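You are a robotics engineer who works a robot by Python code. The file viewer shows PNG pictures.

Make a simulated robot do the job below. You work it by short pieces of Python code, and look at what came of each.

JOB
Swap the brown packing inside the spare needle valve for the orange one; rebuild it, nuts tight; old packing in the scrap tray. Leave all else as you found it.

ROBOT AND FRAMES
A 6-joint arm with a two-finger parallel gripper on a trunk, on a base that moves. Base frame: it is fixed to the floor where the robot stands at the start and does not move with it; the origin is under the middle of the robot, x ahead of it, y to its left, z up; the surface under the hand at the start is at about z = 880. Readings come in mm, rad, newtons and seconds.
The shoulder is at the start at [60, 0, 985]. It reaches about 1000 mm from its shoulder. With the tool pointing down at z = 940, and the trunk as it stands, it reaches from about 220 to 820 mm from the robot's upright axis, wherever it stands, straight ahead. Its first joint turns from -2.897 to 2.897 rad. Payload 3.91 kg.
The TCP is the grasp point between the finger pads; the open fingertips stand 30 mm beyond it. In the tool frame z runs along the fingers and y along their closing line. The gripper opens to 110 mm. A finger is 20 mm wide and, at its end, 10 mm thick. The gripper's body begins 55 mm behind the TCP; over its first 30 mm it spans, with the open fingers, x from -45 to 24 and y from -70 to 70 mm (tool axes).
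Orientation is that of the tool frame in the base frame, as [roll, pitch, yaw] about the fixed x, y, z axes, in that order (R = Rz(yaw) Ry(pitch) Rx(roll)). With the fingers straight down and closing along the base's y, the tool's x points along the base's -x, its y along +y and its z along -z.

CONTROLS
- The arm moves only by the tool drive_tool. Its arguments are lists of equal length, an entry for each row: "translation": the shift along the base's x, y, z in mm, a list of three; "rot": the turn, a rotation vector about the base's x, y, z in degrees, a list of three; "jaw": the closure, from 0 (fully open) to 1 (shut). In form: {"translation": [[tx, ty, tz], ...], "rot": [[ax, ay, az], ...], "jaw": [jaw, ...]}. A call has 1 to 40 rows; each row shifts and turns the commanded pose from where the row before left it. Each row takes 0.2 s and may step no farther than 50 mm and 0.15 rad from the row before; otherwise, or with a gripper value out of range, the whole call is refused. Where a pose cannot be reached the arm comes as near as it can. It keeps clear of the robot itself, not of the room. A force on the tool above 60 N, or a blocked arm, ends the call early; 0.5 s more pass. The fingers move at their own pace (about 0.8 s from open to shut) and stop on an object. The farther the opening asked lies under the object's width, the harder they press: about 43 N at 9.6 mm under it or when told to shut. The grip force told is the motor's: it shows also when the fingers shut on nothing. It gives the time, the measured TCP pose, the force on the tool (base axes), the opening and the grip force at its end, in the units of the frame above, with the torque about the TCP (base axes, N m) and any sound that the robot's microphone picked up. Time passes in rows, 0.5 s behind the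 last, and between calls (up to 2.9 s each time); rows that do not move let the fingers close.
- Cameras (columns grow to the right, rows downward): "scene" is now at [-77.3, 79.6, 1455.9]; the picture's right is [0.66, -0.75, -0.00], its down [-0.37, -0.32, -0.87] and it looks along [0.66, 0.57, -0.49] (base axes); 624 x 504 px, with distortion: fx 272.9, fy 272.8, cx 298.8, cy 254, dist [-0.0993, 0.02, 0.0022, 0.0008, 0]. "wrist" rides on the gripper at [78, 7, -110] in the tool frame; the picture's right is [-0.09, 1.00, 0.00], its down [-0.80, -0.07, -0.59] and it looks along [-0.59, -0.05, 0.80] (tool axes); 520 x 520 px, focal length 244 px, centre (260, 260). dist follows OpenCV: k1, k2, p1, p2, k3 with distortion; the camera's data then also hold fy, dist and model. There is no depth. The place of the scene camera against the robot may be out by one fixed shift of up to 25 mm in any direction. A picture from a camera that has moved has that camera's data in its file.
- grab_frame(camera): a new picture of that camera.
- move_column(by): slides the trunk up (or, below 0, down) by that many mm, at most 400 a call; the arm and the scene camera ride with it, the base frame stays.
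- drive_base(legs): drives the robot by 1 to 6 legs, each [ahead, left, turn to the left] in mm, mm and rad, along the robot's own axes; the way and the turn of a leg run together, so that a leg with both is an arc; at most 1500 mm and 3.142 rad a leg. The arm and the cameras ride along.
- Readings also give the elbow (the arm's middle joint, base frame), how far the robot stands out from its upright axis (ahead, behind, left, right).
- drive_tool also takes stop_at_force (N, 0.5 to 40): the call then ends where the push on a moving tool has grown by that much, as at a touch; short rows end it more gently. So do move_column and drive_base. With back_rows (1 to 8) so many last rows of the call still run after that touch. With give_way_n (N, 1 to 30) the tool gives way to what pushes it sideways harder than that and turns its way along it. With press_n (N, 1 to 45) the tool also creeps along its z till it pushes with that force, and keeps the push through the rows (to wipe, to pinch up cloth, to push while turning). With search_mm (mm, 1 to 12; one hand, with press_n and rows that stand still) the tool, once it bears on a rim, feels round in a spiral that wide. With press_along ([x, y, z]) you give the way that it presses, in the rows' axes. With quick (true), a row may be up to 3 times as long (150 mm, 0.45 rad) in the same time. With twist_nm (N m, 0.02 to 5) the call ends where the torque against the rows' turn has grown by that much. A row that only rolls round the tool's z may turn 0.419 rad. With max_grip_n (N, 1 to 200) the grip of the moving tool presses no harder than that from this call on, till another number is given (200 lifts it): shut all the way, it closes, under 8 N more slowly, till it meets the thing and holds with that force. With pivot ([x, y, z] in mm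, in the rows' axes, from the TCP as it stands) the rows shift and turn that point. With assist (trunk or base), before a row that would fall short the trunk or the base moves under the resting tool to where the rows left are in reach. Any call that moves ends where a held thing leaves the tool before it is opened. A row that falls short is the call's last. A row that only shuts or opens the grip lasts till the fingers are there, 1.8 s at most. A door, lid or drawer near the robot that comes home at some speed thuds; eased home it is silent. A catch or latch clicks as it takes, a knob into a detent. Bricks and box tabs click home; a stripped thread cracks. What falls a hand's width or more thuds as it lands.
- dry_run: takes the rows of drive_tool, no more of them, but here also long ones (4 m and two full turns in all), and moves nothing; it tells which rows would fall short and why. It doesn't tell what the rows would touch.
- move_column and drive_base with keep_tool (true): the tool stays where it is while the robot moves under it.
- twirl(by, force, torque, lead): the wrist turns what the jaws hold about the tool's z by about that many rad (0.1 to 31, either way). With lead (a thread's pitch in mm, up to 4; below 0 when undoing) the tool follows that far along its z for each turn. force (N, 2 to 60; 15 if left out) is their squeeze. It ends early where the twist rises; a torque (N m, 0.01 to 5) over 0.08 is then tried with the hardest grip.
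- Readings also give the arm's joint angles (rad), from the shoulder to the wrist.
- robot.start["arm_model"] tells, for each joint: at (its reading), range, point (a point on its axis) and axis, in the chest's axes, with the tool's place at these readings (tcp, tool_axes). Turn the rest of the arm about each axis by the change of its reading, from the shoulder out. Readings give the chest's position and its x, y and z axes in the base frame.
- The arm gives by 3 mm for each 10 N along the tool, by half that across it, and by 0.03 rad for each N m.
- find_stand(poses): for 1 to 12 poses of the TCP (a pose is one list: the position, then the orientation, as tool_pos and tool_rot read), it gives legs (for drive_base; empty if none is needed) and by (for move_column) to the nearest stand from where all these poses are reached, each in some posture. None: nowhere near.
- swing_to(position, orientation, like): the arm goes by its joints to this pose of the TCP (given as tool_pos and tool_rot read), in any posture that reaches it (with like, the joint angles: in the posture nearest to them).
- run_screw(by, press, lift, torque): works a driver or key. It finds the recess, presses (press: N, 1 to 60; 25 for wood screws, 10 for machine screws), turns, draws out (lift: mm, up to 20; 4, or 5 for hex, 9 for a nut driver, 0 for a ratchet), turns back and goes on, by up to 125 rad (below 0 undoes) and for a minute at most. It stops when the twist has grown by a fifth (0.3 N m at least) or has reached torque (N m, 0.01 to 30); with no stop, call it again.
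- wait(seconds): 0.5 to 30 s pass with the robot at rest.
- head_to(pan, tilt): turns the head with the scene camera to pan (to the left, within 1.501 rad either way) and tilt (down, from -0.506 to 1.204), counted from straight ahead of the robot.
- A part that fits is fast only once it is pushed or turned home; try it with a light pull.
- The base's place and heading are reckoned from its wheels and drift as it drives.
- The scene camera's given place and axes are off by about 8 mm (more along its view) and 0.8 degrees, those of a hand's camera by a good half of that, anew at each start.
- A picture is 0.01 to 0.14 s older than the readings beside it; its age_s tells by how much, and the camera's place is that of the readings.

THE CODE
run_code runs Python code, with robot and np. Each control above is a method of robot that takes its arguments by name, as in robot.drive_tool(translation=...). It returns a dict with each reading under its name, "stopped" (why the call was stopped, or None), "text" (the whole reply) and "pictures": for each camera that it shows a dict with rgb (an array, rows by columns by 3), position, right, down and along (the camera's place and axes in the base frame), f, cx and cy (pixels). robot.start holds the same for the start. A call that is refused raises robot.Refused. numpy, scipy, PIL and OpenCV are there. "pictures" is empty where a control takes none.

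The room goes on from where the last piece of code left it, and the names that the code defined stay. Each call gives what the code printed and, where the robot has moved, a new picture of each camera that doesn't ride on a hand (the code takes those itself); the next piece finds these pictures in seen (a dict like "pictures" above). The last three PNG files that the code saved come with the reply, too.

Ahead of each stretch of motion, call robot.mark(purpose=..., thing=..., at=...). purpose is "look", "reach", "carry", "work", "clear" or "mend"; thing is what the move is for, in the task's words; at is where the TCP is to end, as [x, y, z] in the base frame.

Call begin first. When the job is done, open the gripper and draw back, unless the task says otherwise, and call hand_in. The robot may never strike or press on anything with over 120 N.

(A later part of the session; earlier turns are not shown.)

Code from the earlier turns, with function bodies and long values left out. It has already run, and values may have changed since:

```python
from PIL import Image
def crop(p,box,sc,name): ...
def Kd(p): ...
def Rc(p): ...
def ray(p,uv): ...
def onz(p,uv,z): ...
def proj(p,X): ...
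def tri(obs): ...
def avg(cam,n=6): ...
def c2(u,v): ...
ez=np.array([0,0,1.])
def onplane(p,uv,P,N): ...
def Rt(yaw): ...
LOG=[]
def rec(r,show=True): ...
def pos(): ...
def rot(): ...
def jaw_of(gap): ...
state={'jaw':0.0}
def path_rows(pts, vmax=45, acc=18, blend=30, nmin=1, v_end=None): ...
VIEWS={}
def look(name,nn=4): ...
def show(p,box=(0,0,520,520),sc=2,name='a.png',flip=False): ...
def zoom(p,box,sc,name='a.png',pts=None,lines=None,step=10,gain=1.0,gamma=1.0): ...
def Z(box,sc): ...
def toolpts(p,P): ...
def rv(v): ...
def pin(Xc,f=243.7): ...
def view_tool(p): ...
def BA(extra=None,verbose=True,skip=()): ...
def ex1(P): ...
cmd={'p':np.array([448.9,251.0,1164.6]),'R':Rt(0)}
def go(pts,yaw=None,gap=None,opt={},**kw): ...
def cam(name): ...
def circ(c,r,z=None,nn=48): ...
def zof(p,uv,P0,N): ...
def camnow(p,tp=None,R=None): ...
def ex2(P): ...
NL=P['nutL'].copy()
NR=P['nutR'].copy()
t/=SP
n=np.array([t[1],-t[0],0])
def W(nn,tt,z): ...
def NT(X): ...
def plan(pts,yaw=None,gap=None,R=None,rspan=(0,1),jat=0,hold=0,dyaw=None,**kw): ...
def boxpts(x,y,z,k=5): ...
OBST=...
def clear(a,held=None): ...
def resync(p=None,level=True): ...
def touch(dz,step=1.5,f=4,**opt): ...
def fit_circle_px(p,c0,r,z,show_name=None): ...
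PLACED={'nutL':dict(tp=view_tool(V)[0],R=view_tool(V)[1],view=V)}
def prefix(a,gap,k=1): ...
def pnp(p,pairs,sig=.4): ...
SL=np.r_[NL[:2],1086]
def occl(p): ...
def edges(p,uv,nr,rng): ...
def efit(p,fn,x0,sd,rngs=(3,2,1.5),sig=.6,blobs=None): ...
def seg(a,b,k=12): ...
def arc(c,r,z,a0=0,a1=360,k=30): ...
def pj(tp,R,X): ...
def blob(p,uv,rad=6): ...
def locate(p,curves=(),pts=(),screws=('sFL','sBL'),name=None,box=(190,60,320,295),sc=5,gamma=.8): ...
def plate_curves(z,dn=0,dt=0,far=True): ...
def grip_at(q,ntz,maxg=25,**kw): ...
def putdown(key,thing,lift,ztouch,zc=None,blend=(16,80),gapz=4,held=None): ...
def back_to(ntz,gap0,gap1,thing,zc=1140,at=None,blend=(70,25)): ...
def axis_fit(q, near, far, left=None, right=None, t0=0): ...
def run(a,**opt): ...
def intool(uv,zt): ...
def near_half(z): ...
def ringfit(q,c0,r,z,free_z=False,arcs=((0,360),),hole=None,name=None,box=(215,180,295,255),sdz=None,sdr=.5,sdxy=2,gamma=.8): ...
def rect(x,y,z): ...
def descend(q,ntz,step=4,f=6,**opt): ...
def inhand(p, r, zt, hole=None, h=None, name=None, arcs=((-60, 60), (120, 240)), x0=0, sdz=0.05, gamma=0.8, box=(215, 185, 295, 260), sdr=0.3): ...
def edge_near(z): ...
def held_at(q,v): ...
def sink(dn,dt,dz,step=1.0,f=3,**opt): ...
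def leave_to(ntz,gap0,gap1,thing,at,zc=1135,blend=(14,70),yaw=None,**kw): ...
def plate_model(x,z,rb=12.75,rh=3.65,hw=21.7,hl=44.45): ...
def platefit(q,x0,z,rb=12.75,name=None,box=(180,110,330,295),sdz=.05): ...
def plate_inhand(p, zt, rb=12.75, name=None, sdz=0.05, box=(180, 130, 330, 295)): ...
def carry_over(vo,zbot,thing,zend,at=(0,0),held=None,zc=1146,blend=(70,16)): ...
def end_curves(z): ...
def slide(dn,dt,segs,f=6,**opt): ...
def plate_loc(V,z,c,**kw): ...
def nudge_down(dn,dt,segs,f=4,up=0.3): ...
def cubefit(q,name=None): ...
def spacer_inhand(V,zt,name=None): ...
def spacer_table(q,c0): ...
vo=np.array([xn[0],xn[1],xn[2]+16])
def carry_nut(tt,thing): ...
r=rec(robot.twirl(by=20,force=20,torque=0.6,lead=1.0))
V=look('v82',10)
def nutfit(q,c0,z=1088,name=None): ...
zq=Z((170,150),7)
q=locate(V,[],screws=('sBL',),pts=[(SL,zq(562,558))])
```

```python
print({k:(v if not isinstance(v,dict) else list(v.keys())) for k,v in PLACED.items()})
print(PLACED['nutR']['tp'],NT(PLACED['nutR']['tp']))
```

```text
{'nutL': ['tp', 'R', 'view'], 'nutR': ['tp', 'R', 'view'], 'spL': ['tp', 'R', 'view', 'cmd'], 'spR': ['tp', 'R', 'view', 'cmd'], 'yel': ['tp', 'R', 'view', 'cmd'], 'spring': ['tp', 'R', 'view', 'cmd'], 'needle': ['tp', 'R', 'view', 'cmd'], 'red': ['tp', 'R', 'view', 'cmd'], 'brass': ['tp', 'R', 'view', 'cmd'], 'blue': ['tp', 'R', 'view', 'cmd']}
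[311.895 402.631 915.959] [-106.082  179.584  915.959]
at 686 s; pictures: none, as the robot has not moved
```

```python
V=look('nl_end',6)
show(V,(160,130,360,330),5,'a.png')
for r in LOG[-6:]:
    print(r['text'][:1200]);print('---')
```

```text
t: 576.6
tool_pos: [460.0, 293.0, 1125.6]
tool_rot: [3.14, 0.003, -1.268]
contact_force: [0.4, -0.3, -0.5]
torque: [-0.03, -0.01, -0.01]
finger_gap: 25.2
finger_force: 43.1
joint angles: [-0.764, 0.428, 0.0, 1.183, 0.002, 1.531, -1.108]
elbow: [157.3, 92.4, 1398.4]
joints allow a turn about the tool's z of: [4.014, -1.745]
trunk travel left (down, up): [-400.0, 140.0]
robot x, y, heading: [0.0, 0.5, 0.005]
stands out: [520.0, 280.0, 388.0, 280.0]
chest position: [-0.1, 1.0, 984.1]
chest axes: [[1.0, 0.0, -0.0007], [0.0, 1.0, -0.001], [0.0007, 0.001, 1.0]]
head pan, tilt: [0.716, 0.506]
---
t: 577.3
tool_pos: [456.6, 295.3, 1124.7]
tool_rot: [3.14, 0.003, -1.27]
contact_force: [-0.3, 0.0, -0.6]
torque: [0.02, -0.01, 0.02]
finger_gap: 25.2
finger_force: 43.1
joint angles: [-0.77, 0.426, 0.0, 1.192, 0.002, 1.524, -1.103]
elbow: [152.7, 92.8, 1395.9]
joints allow a turn about the tool's z of: [4.014, -1.92]
trunk travel left (down, up): [-400.0, 140.0]
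robot x, y, heading: [0.0, 0.5, 0.005]
stands out: [518.0, 280.0, 390.0, 280.0]
chest position: [-0.1, 1.0, 984.1]
chest axes: [[1.0, 0.0, -0.0006], [0.0, 1.0, -0.001], [0.0006, 0.001, 1.0]]
head pan, tilt: [0.716, 0.506]
---
t: 580.0
tool_pos: [457.4, 294.0, 1112.6]
tool_rot: [3.139, -0.001, -1.272]
contact_force: [-2.7, -2.8, -0.4]
torque: [-0.09, 0.01, -0.01]
finger_gap: 25.2
finger_force: 43.0
joint angles: [-0.77, 0.435, 0.0, 1.215, 0.002, 1.494, -1.101]
elbow: [156.6, 98.2, 1395.6]
joints allow a turn about the tool's z of: [4.014, -1.92]
trunk travel left (down, up): [-400.0, 140.0]
robot x, y, heading: [0.0, 0.5, 0.005]
stands out: [519.0, 280.0, 391.0, 280.0]
chest position: [-0.3, 0.6, 984.0]
chest axes: [[1.0, 0.0, -0.0005], [0.0, 1.0, -0.0007], [0.0005, 0.0007, 1.0]]
head pan, tilt: [0.716, 0.506]
stopped in row 11: the force on the tool changed by as much as was asked; the commanded pose now lies on the row's line, as far along as the tool got
---
t: 580.3
tool_pos: [457.3, 294.0, 1112.6]
tool_rot: [3.139, 0.001, -1.272]
contact_force: [1.1, -1.6, 2.4]
torque: [-0.03, 0.0, -0.02]
finger_gap: 25.2
finger_force: 42.6
joint angles: [-0.77, 0.435, 0.0, 1.216, 0.002, 1.492, -1.101]
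elbow: [161.0, 93.1, 1399.9]
joints allow a turn about the tool's z of: [4.014, -1.92]
trunk travel left (down, up): [-400.0, 140.0]
robot x, y, heading: [0.0, 0.5, 0.005]
stands out: [518.0, 280.0, 391.0, 280.0]
chest position: [-0.2, 0.7, 984.1]
chest axes: [[1.0, 0.0, -0.0005], [0.0, 1.0, -0.0007], [0.0005, 0.0007, 1.0]]
head pan, tilt: [0.716, 0.506]
---
t: 641.3
tool_pos: [457.1, 294.1, 1108.1]
tool_rot: [-3.141, 0.0, 1.351]
contact_force: [-0.6, -0.1, 0.2]
mean force: [-0.34, -0.07, -0.45]
torque: [0.01, 0.01, -0.01]
finger_gap: 39.7
finger_force: 0.0
joint angles: [-0.77, 0.433, 0.0, 1.227, 0.002, 1.482, 2.56]
elbow: [161.0, 93.1, 1399.9]
trunk travel left (down, up): [-400.0, 140.0]
robot x, y, heading: [0.0, 0.5, 0.005]
stands out: [517.0, 280.0, 396.0, 280.0]
chest position: [-0.1, 1.0, 984.1]
chest axes: [[1.0, 0.0, -0.0006], [0.0, 1.0, -0.001], [0.0006, 0.001, 1.0]]
head pan, tilt: [0.716, 0.506]
fingers rolled: 19.373
strokes: 7
---
t: 685.7
tool_pos: [458.3, 295.6, 1108.9]
tool_rot: [-3.14, 0.007, -2.905]
contact_force: [-0.5, 0.4, -0.5]
mean force: [-0.13, -0.35, -0.37]
torque: [0.01, -0.01, -0.03]
finger_gap: 40.1
finger_force: 0.0
joint angles: [-0.773, 0.433, 0.0, 1.229, -0.005, 1.477, 0.538]
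elbow: [161.0, 93.1, 1399.9]
trunk travel left (down, up): [-400.0, 140.0]
robot x, y, heading: [0.0, 0.5, 0.005]
stands out: [507.0, 280.0, 392.0, 280.0]
chest position: [-0.1, 1.0, 984.1]
chest axes: [[1.0, 0.0, -0.0006], [0.0, 1.0, -0.001], [0.0006, 0.001, 1.0]]
head pan, tilt: [0.716, 0.506]
fingers rolled: 6.964
strokes: 5
stopped: it turns too hard, or the strokes slip, at about 0.36 N m
---
at 686 s; pictures: a.png
```

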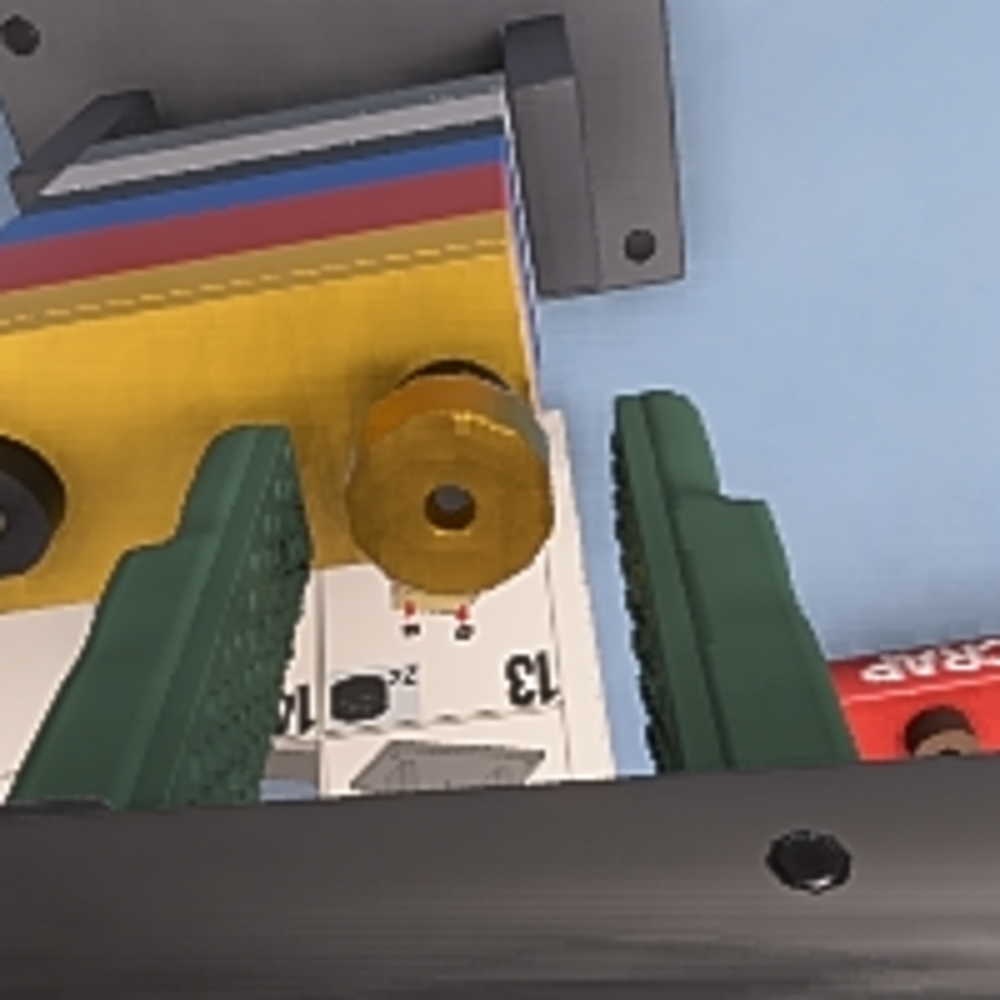

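```python
V=look('nl_end',6);q=locate(V,[],screws=('sFL','sBL'));x0=nutfit(q,SL[:2] if len(SL)>=2 else W(0,33.8,0)[:2],z=1087.8)
resync(V,level=False);state['jaw']=jaw_of(40)
robot.mark(purpose='work',thing='left nut',at=cmd['p'].tolist())
a=dict(translation=[[0,0,0]]*6,rot=[[0,0,0]]+[[0,0,-4.]]*5,jaw=[1.0]*6)
r=robot.drive_tool(**a,twist_nm=0.55);rec(r);print(r['text'].split('head pan')[-1]);state['jaw']=1.0
V=look('nl_chk',6);q=locate(V,[],screws=('sFL','sBL'));x1=nutfit(q,W(0,33.8,0)[:2],z=1087.8,name='b.png')
show(V,(160,130,360,330),5,'a.png')
```

```text
tool n,t,z [   0.33   34.15 1108.75] corr [-0.8 -0.1 -0.2] [-0.01  0.08  0.02] edges 0 0 0 pts [-0.  -0.   0.  -0.1] tilt [-0.23 -0.27 86.06]
nut centre [   0.3    33.68 1087.8 ] R 13.42 facet angle 28.7 +- 1.6 81 0.38
t 688.8 pos [459.1, 295.6, 1108.6] rxy/yaw [-0.32 -0.4  -5.48] F [-0.2, -1.5, 0.3] T [0.04, -0.02, 0.51] gap 25.4 gf 43.0 stop None
, tilt: [0.716, 0.506]
tool n,t,z [   1.05   33.82 1108.11] corr [-0.8 -0.5 -0.3] [-0.05  0.08  0.03] edges 0 0 0 pts [-0.   0.  -0.  -0.2] tilt [-0.51 -0.07 67.06]
nut centre [   0.54   33.93 1087.8 ] R 13.49 facet angle 3.3 +- 2.4 52 0.5
at 689 s; pictures: scene, b.png, a.png
```

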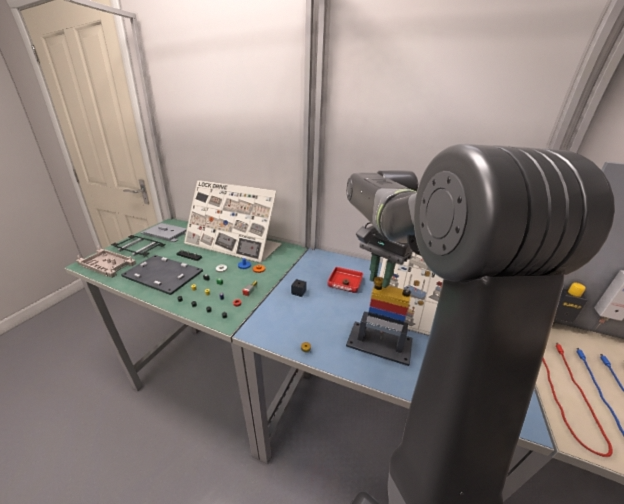

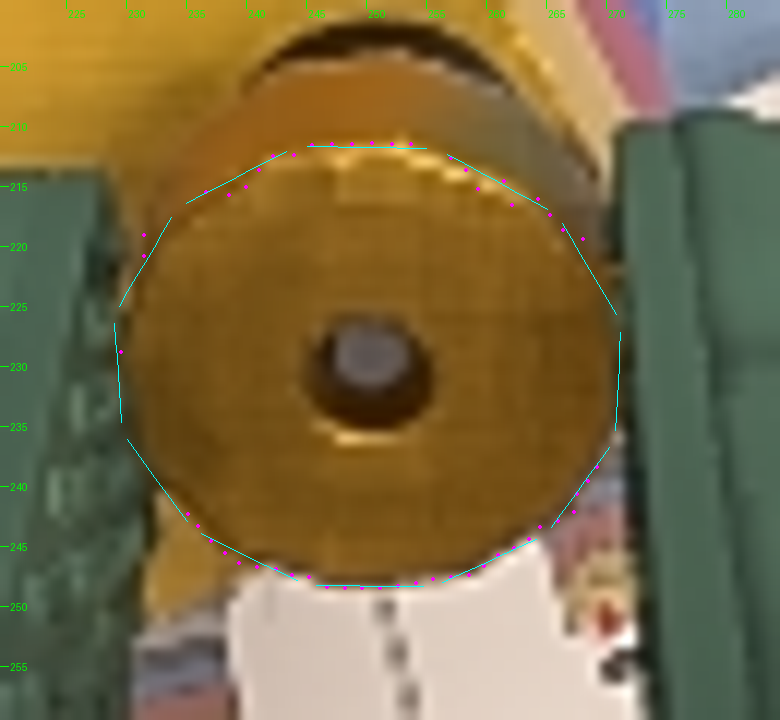

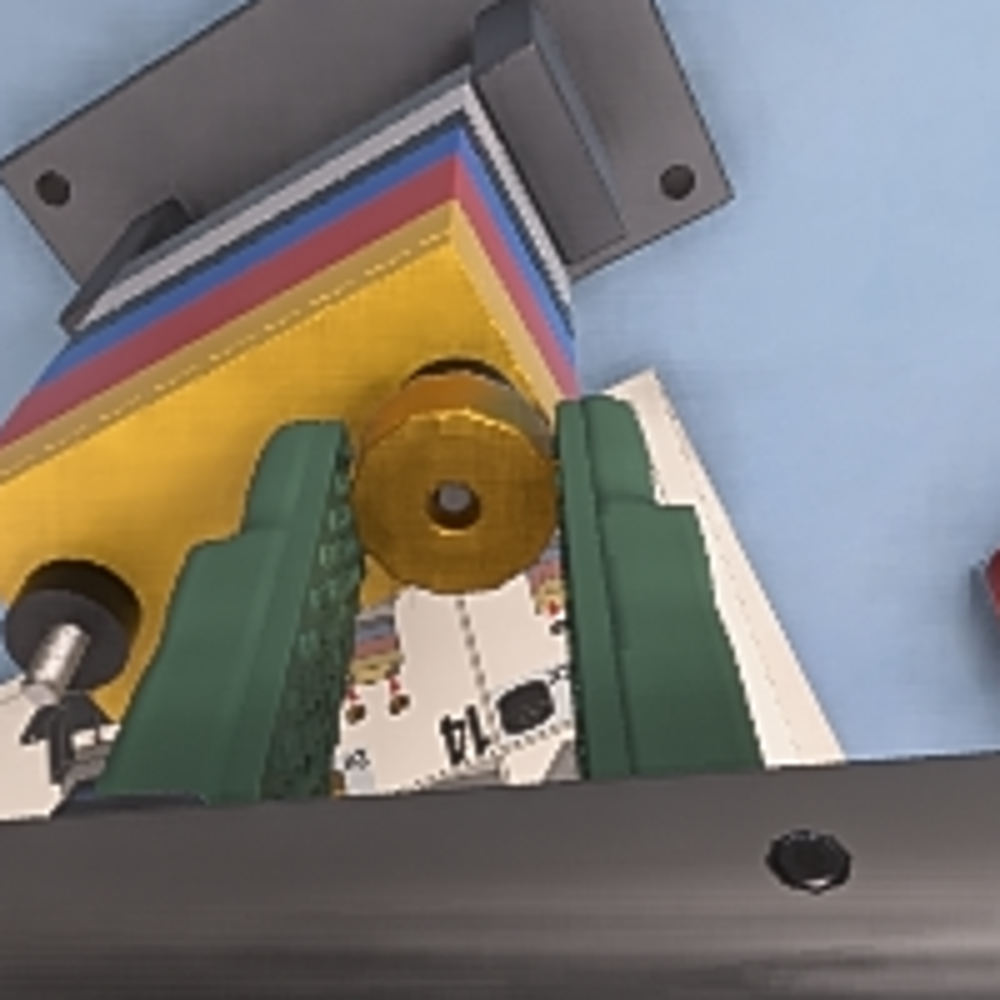

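```python
A=VIEWS['nl_end'];B=look('nl_chk',12)
ims=[Image.fromarray(p['rgb']).crop((222,198,280,256)).resize((58*12,58*12),Image.LANCZOS) for p in (A,B)]
im=Image.new('RGB',(58*24,58*12));im.paste(ims[0],(0,0));im.paste(ims[1],(58*12,0));im.save('a.png')
from scipy.ndimage import map_coordinates
def rect(p,z=1087.8,c=(0.4,33.8),S=17,N=680):
    q=locate(p,[],screws=('sFL','sBL'));cc=W(c[0],c[1],z)
    g=np.linspace(-S,S,N);X=np.stack(np.meshgrid(g,g),-1).reshape(-1,2)
    Pw=np.c_[cc[0]-X[:,1],cc[1]-X[:,0],np.full(len(X),z)]
    uv=pj(q['tp'],q['tR'],Pw)
    return np.stack([map_coordinates(p['rgb'][...,k].astype(float),[uv[:,1],uv[:,0]],order=3).reshape(N,N) for k in range(3)],-1).clip(0,255).astype(np.uint8)
Image.fromarray(np.hstack([rect(A),rect(B)])).save('b.png')
print(robot.grab_frame(camera='wrist')['text'][:400])
```

```text
tool n,t,z [   0.33   34.15 1108.75] corr [-0.8 -0.1 -0.2] [-0.01  0.08  0.02] edges 0 0 0 pts [-0.  -0.   0.  -0.1] tilt [-0.23 -0.27 86.06]
tool n,t,z [   1.04   33.81 1108.11] corr [-0.8 -0.5 -0.3] [-0.05  0.08  0.03] edges 0 0 0 pts [-0.   0.  -0.1 -0.2] tilt [-0.51 -0.07 67.06]
taken
at 689 s; pictures: a.png, b.png
```

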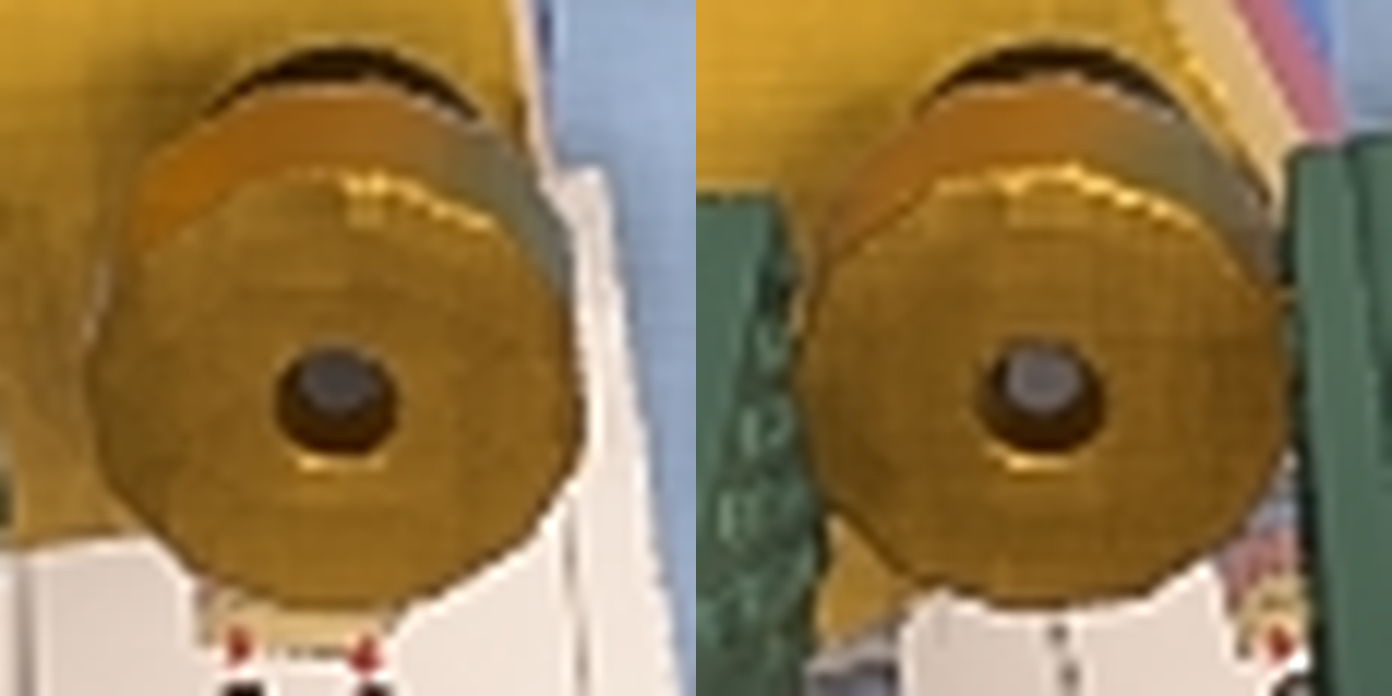

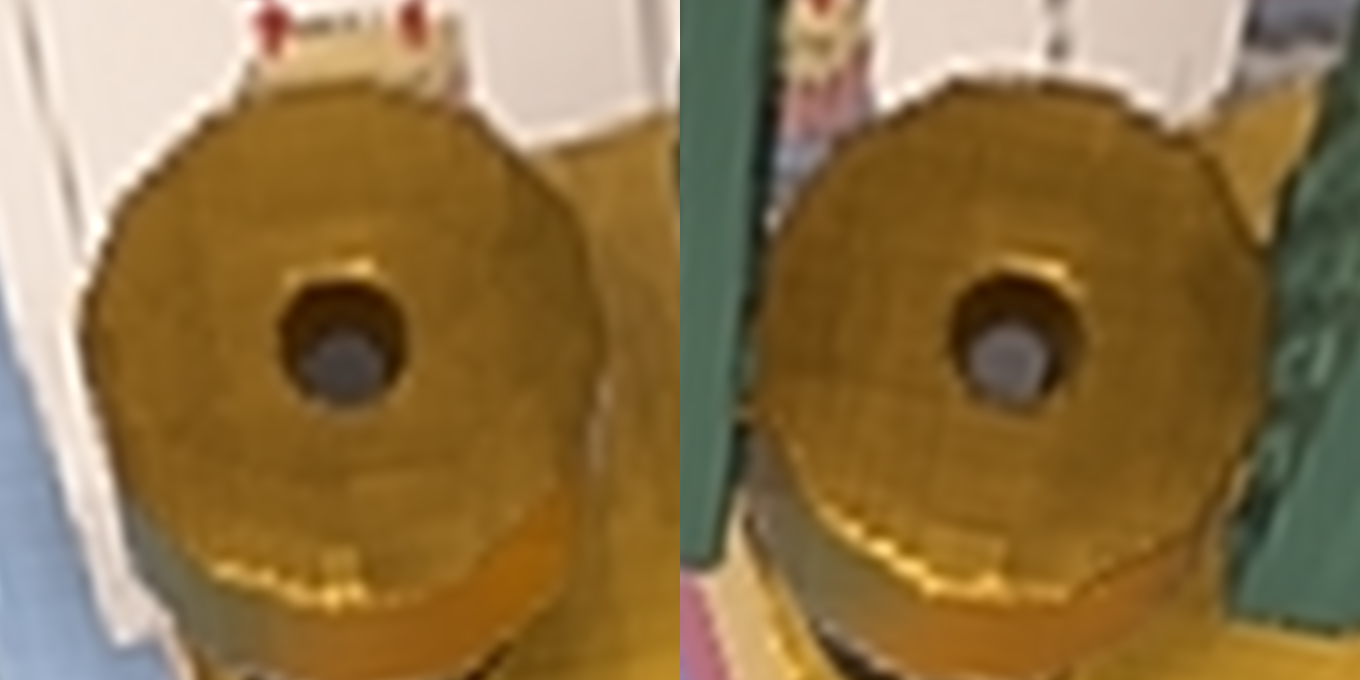

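```python
cmd['R']=rv(np.radians([0,0,-20.]))@cmd['R']
b0,b1=NT(PLACED['nutR']['tp'])[:2]
r=leave_to((b0,b1,935),40,36,'right nut',(b0,b1,916),yaw=17.5)
V=look('nr_in',6);q=locate(V,[],screws=('sFL','sBL'))
x=ringfit(q,(b0,b1),13.1,896.4,hole=3.5,name='b.png',box=(215,170,295,250))
show(V,sc=2,name='a.png')
```

```text
rows 12 near: {('fing', 'stac'): (14.9, 0), ('fing', 'stuL'): (15.7, 1)}
t 692.1 pos [311.2, 403.9, 936.5] rxy/yaw [ 0.09  0.11 17.34] F [0.9, -0.3, -0.6] T [-0.02, 0.03, 0.0] gap 36.4 gf 0.0 stop None
   cmd [311.9 402.6 935. ] meas-cmd [-0.7  1.3  1.5] [ 0.05  0.14 -0.16]
tool n,t,z [-104.66  181.11  937.23] corr [0.9 0.6 0.7] [-0.01 -0.05  0.06] edges 0 0 0 pts [0.  0.1] tilt [ 0.16 -0.01 89.89]
ring n,t,z,r,hole [-102.57  180.34  896.4    13.02    3.29] edges 56 56 0.2
at 692 s; pictures: scene, b.png, a.png
```

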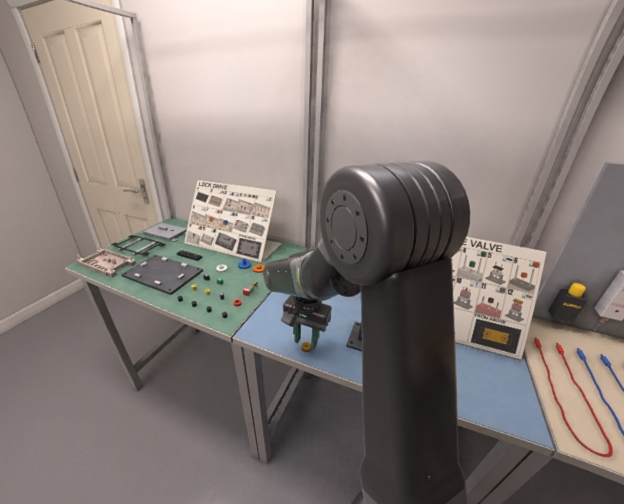

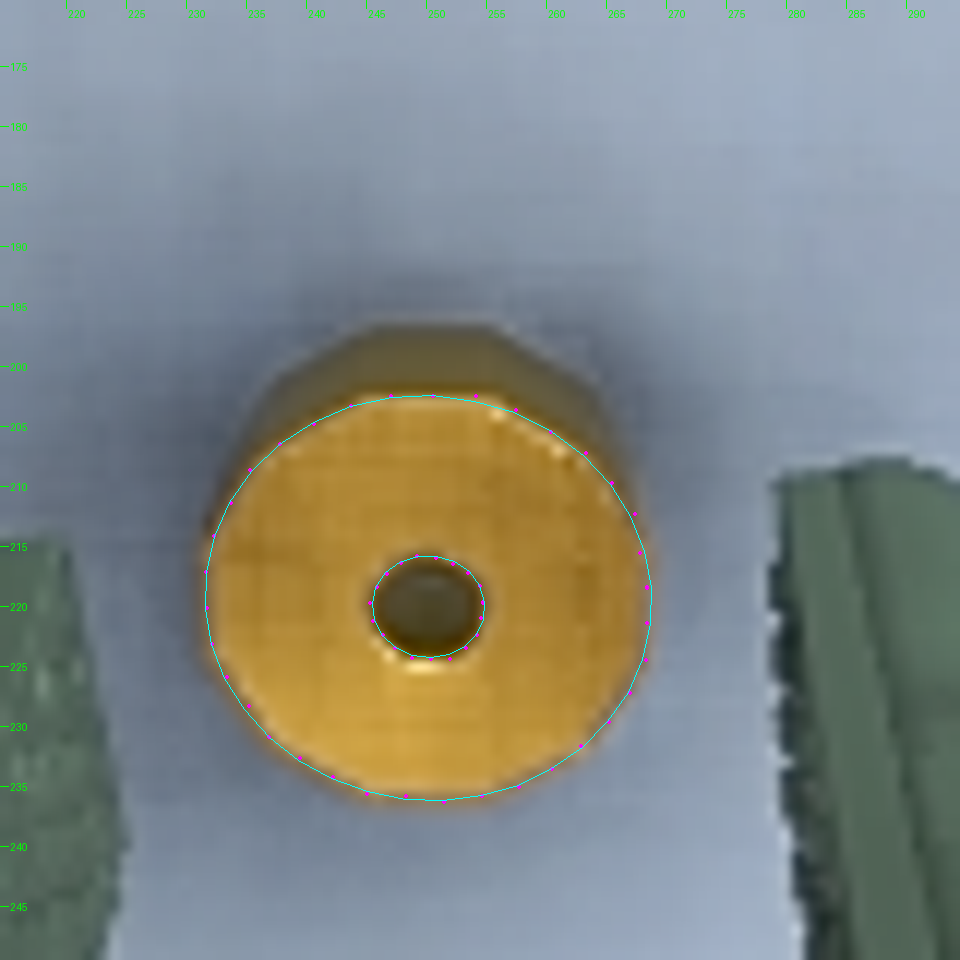

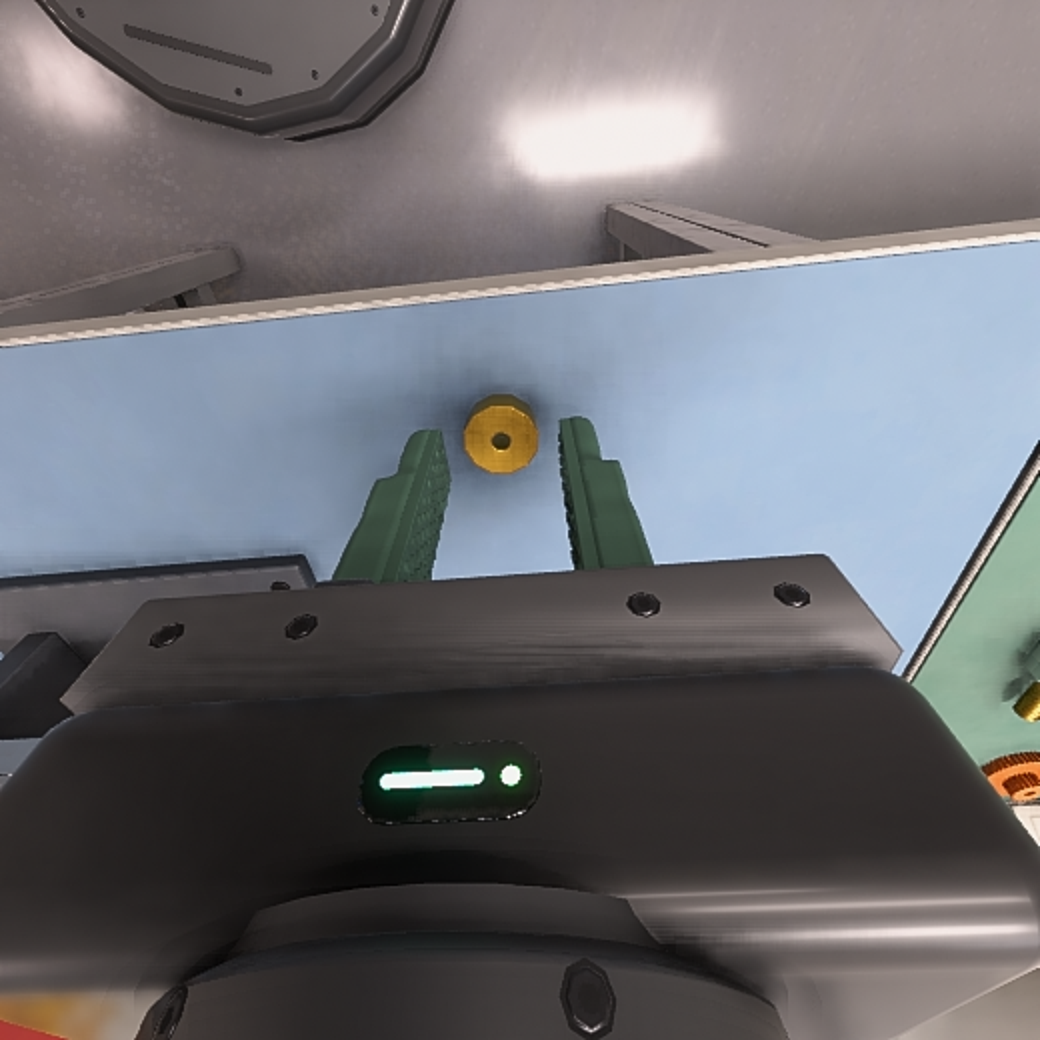

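```python
robot.mark(purpose='reach',thing='right nut',at=W(x[0],x[1],916).tolist())
r=go([cmd['p']+(W(x[0],x[1],916.3)-q['tp'])],acc=10)
V=look('nr_at',6);q=locate(V,[],screws=())
y=inhand(V,13.07,q['tp'][2]-896.4,hole=3.3,name='b.png')
```

```text
t 693.0 pos [313.1, 402.4, 913.4] rxy/yaw [ 0.21  0.11 17.34] F [0.1, 0.6, -0.2] T [0.01, -0.01, -0.01] gap 36.4 gf 0.1 stop None
   cmd [314.1 402.5 914.1] meas-cmd [-1.  -0.1 -0.7] [ 0.16  0.17 -0.16]
tool n,t,z [-105.53  179.01  913.34] corr [0. 0. 0.] [0. 0. 0.] edges 0 0 0 pts [] tilt [ 0.23 -0.03 89.84]
in hand x,y,ztop,r,hole,h [-1.24  1.69 16.94 13.08  3.24  1.  ] edges 52 52 0.24
at 693 s; pictures: scene, b.png
```

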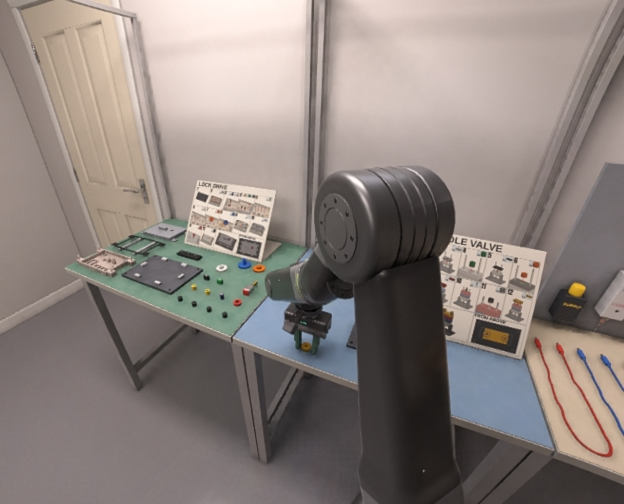

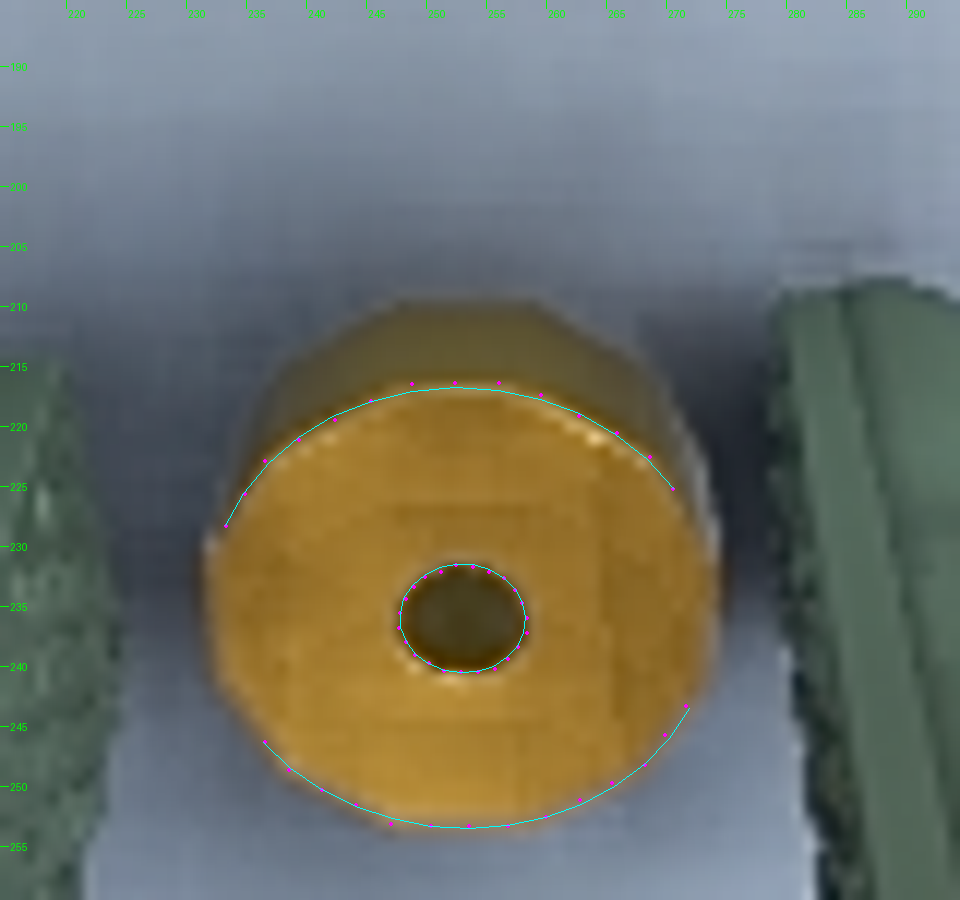

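```python
d=cmd['R']@np.array([-1.4,1.6,0])+np.array([0,0,2.0])
a=plan([cmd['p']+d],acc=10)
a['translation']+= [[0,0,0],[0,0,0]];a['rot']+=[[0,0,0],[0,0,0]];a['jaw']+=[a['jaw'][-1],1.0]
r=run(a)
V=look('nr_grip',6);q=locate(V,[],screws=())
y=inhand(V,13.07,q['tp'][2]+0.4-896.4,hole=3.3,name='b.png')
y2=inhand(V,13.07,q['tp'][2]+0.4-896.4,hole=3.3,sdz=2,sdr=.03)
print(vo)
```

```text
t 694.2 pos [314.0, 403.8, 915.1] rxy/yaw [ 0.09  0.11 17.34] F [0.9, -0.8, -0.3] T [0.02, 0.02, 0.02] gap 25.1 gf 42.9 stop None
   cmd [315.  404.5 916.1] meas-cmd [-1.  -0.7 -1. ] [ 0.05  0.14 -0.16]
tool n,t,z [-103.    180.28  915.82] corr [0. 0. 0.] [0. 0. 0.] edges 0 0 0 pts [] tilt [ 0.21  0.01 89.84]
in hand x,y,ztop,r,hole,h [ 0.77  0.26 19.82 13.07  3.23  1.  ] edges 50 52 0.22
in hand x,y,ztop,r,hole,h [ 0.67  0.25 19.99 13.07  3.24  1.  ] edges 51 52 0.22
[ 0.178  0.215 35.473]
at 694 s; pictures: scene, b.png
```

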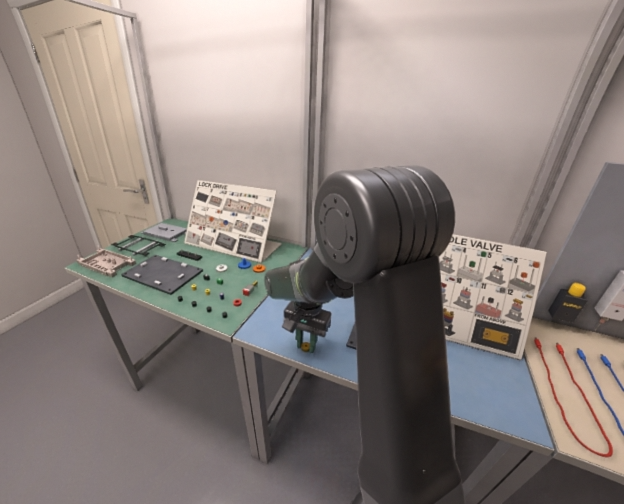

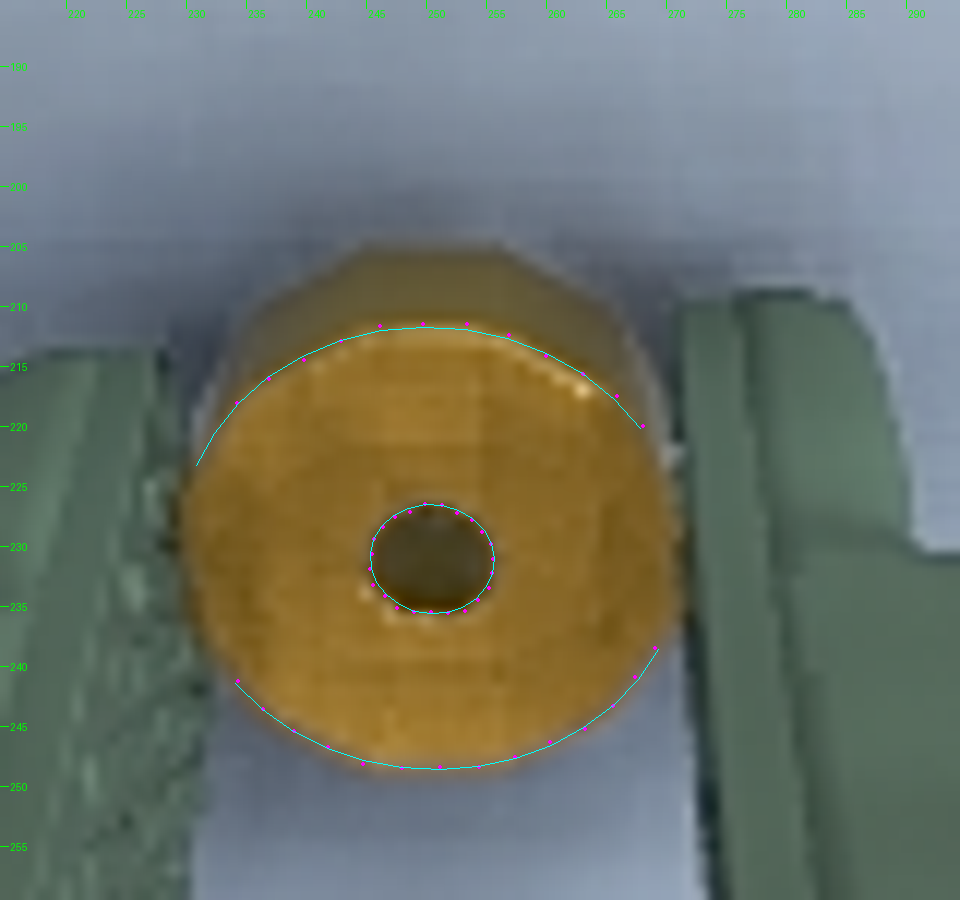

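```python
vo=np.array([0.7,0.25,35.9])
OBST['nutL']=((-13.5,13.5),(20.3,47.3),(1063,1088))
r=carry_nut(-33.8,'right nut')
V=look('nr_over',6);q=locate(V,[],screws=('sFR','sBR'))
y=inhand(V,13.07,19.9,hole=3.3,name='b.png')
print(held_at(q,vo))
show(V,sc=2,name='a.png')
```

```text
rows 20 near: {('fing', 'stuR'): (14.6, 19), ('fing', 'nutL'): (28.0, 14), ('held', 'stac'): (26.9, 19), ('held', 'stuL'): (25.0, 15), ('held', 'stuR'): (4.9, 19), ('held', 'nutL'): (22.0, 15)}
t 698.6 pos [477.2, 232.2, 1125.6] rxy/yaw [  0.26   0.17 107.46] F [0.5, -1.5, -0.4] T [-0.03, 0.0, -0.04] gap 25.1 gf 43.2 stop None
   cmd [ 477.2  231.7 1126.9] meas-cmd [ 0.   0.5 -1.3] [-0.24  0.2  -0.02]
tool n,t,z [   0.53  -32.89 1126.61] corr [ 0.6 -0.5  0.9] [-0.07 -0.08 -0.03] edges 0 0 0 pts [ 0.6  0.1 -0.7 -0.1] tilt [  0.2    0.51 179.94]
in hand x,y,ztop,r,hole,h [ 0.64  0.32 19.9  12.57  3.4   1.  ] edges 51 52 0.28
[   0.139  -33.762 1090.711]
at 699 s; pictures: scene, b.png, a.png
```

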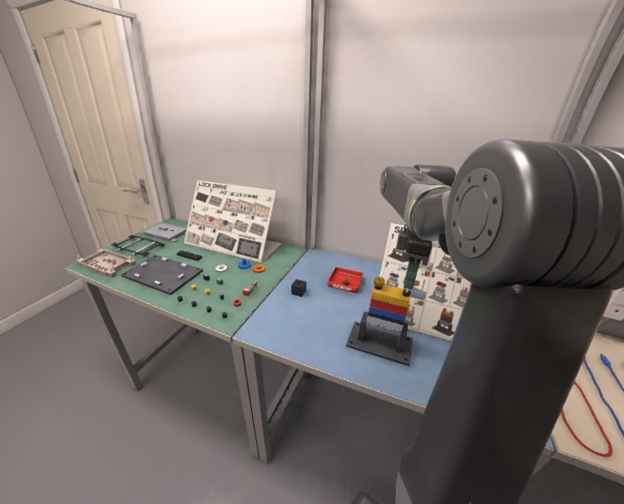

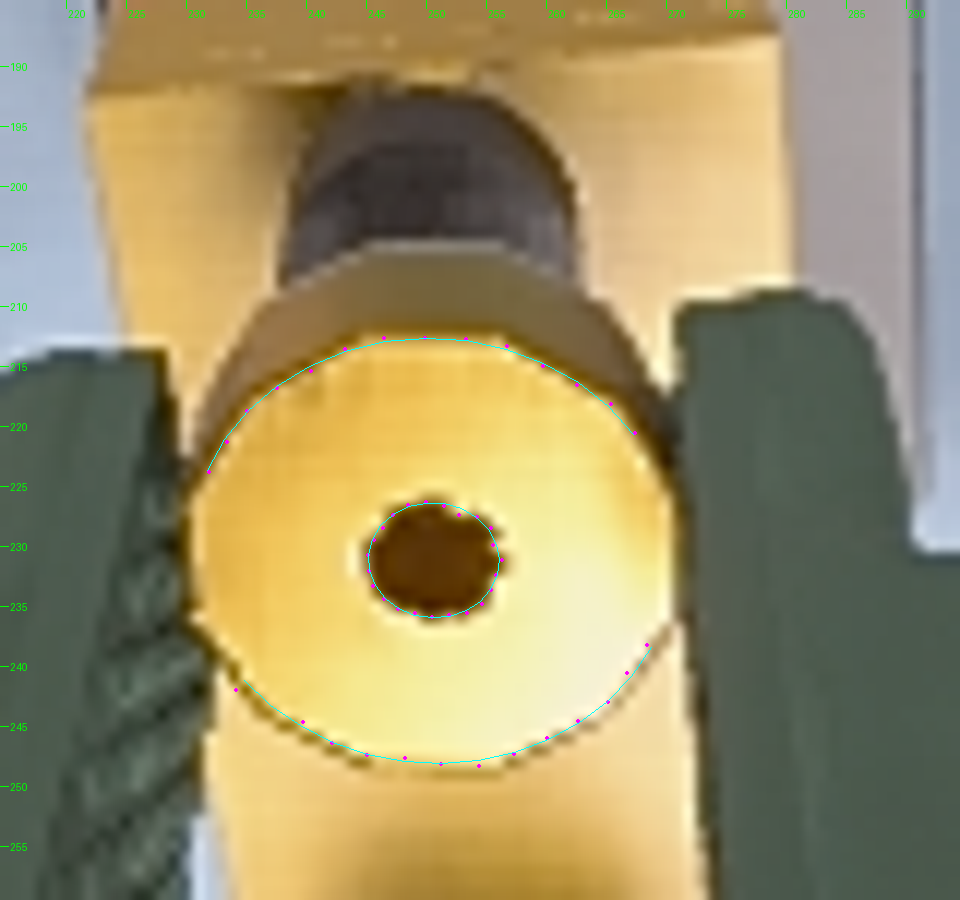

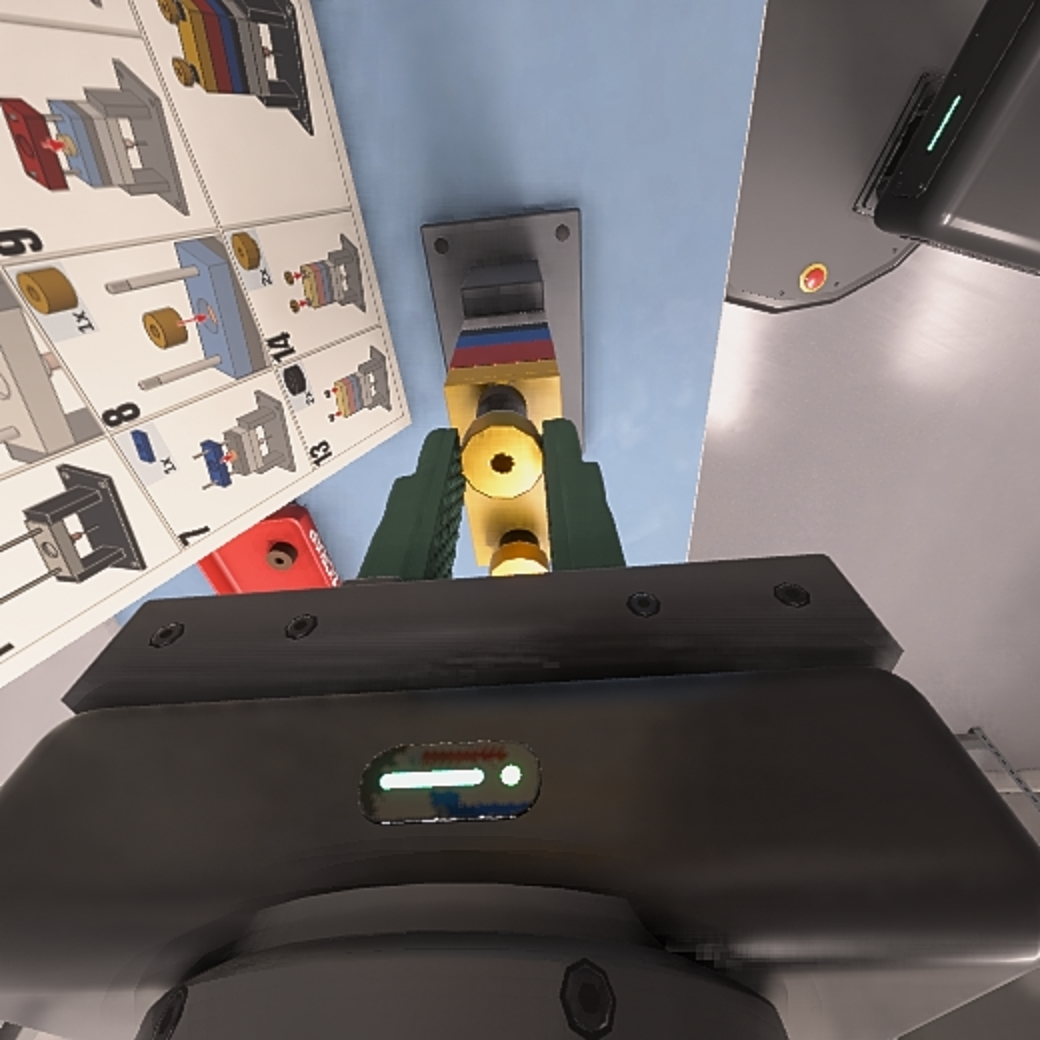

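```python
robot.mark(purpose='carry',thing='right nut',at=W(0,-33.1,1076.5+35.9).tolist())
r=slide(0,0,[(-19,1.5)],f=5)
V=look('nr_on',6);q=locate(V,[],screws=('sFR','sBR'))
y=inhand(V,13.07,19.9,hole=3.3,name='b.png')
print(held_at(q,vo),cmd['p'])
```

```text
t 701.6 pos [476.6, 230.7, 1112.8] rxy/yaw [  0.03   0.11 107.29] F [1.8, 0.6, -0.2] T [0.02, -0.03, -0.04] gap 25.0 gf 43.2 stop stopped in row 12: the force on the tool changed by as much as was asked; the commanded pose now lies on the row's line, as far along as the tool got
   rows 13 at [   0.1  -33.4 1112.5]
tool n,t,z [   1.11  -33.59 1113.46] corr [1.1 0.1 1. ] [-0.01 -0.12 -0.05] edges 0 0 0 pts [ 0.6  0.2 -0.8 -0.1] tilt [ -0.12   0.19 179.81]
in hand x,y,ztop,r,hole,h [ 0.61  0.32 19.9  12.5   3.37  1.  ] edges 51 52 0.27
[   0.885  -34.378 1077.564] [ 477.193  231.7   1112.482]
at 702 s; pictures: scene, b.png
```

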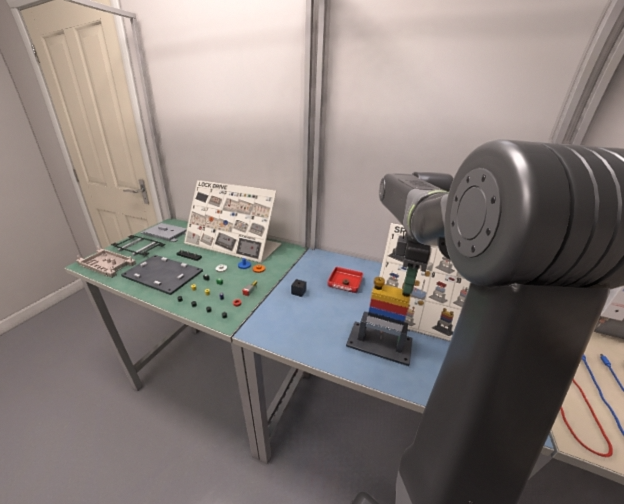

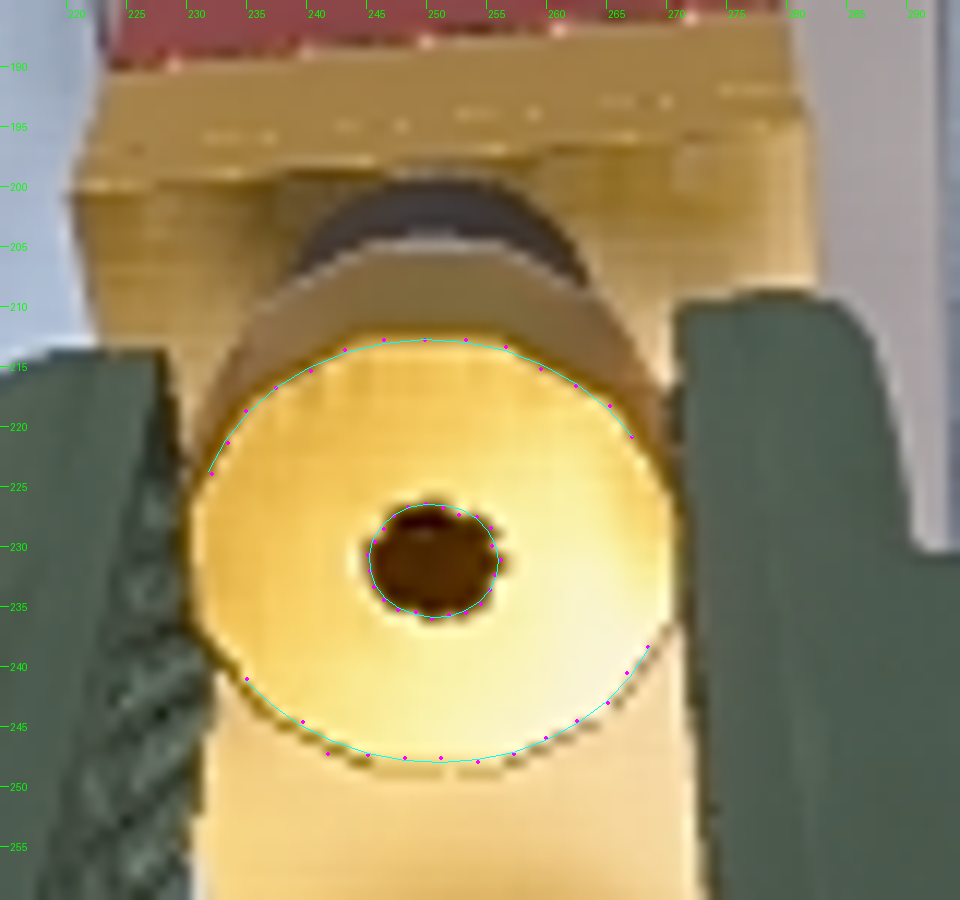

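```python
robot.mark(purpose='work',thing='right nut',at=W(0,-33.8,1108).tolist())
r=robot.drive_tool(translation=[[0.25,0.1,-1.0]],rot=[[0,0,0]],jaw=[1.0]);rec(r)
r=robot.twirl(by=31,force=20,torque=0.6,lead=1.0);rec(r);print(r['text'].split('head pan')[-1],r['text'].split('joint angles')[1][:60])
V=look('nr_t1',6);q=locate(V,[],screws=('sFR','sBR','sFL','sBL'))
x=ringfit(q,(0,-33.8),13.1,1089.5,hole=3.3,sdz=3,sdxy=.3,name='b.png',box=(215,185,295,260))
show(V,(160,130,360,330),5,'a.png')
```

```text
t 701.9 pos [476.6, 230.7, 1112.8] rxy/yaw [ -0.09   0.11 107.29] F [2.8, 1.4, 2.1] T [0.04, 0.02, 0.01] gap 25.0 gf 43.1 stop None
t 762.1 pos [478.1, 230.0, 1110.2] rxy/yaw [   0.26    0.34 -112.79] F [0.4, -0.5, 0.8] T [0.0, 0.01, -0.05] gap 40.6 gf 0.1 stop None
, tilt: [0.716, 0.506]
fingers rolled: 19.548
strokes: 7 : [-0.641, 0.389, 0.0, 1.283, 0.0, 1.461, 2.611]
elbow: [153
tool n,t,z [   0.79  -34.07 1110.91] corr [-0.1  0.5  0.4] [0.08 0.01 0.24] edges 0 0 0 pts [ 0.5 -0.3 -0.4  0.2] tilt [  0.38  -0.27 -40.05]
ring n,t,z,r,hole [   0.54  -35.04 1088.63   13.04    3.29] edges 54 56 0.51
at 762 s; pictures: scene, b.png, a.png
```

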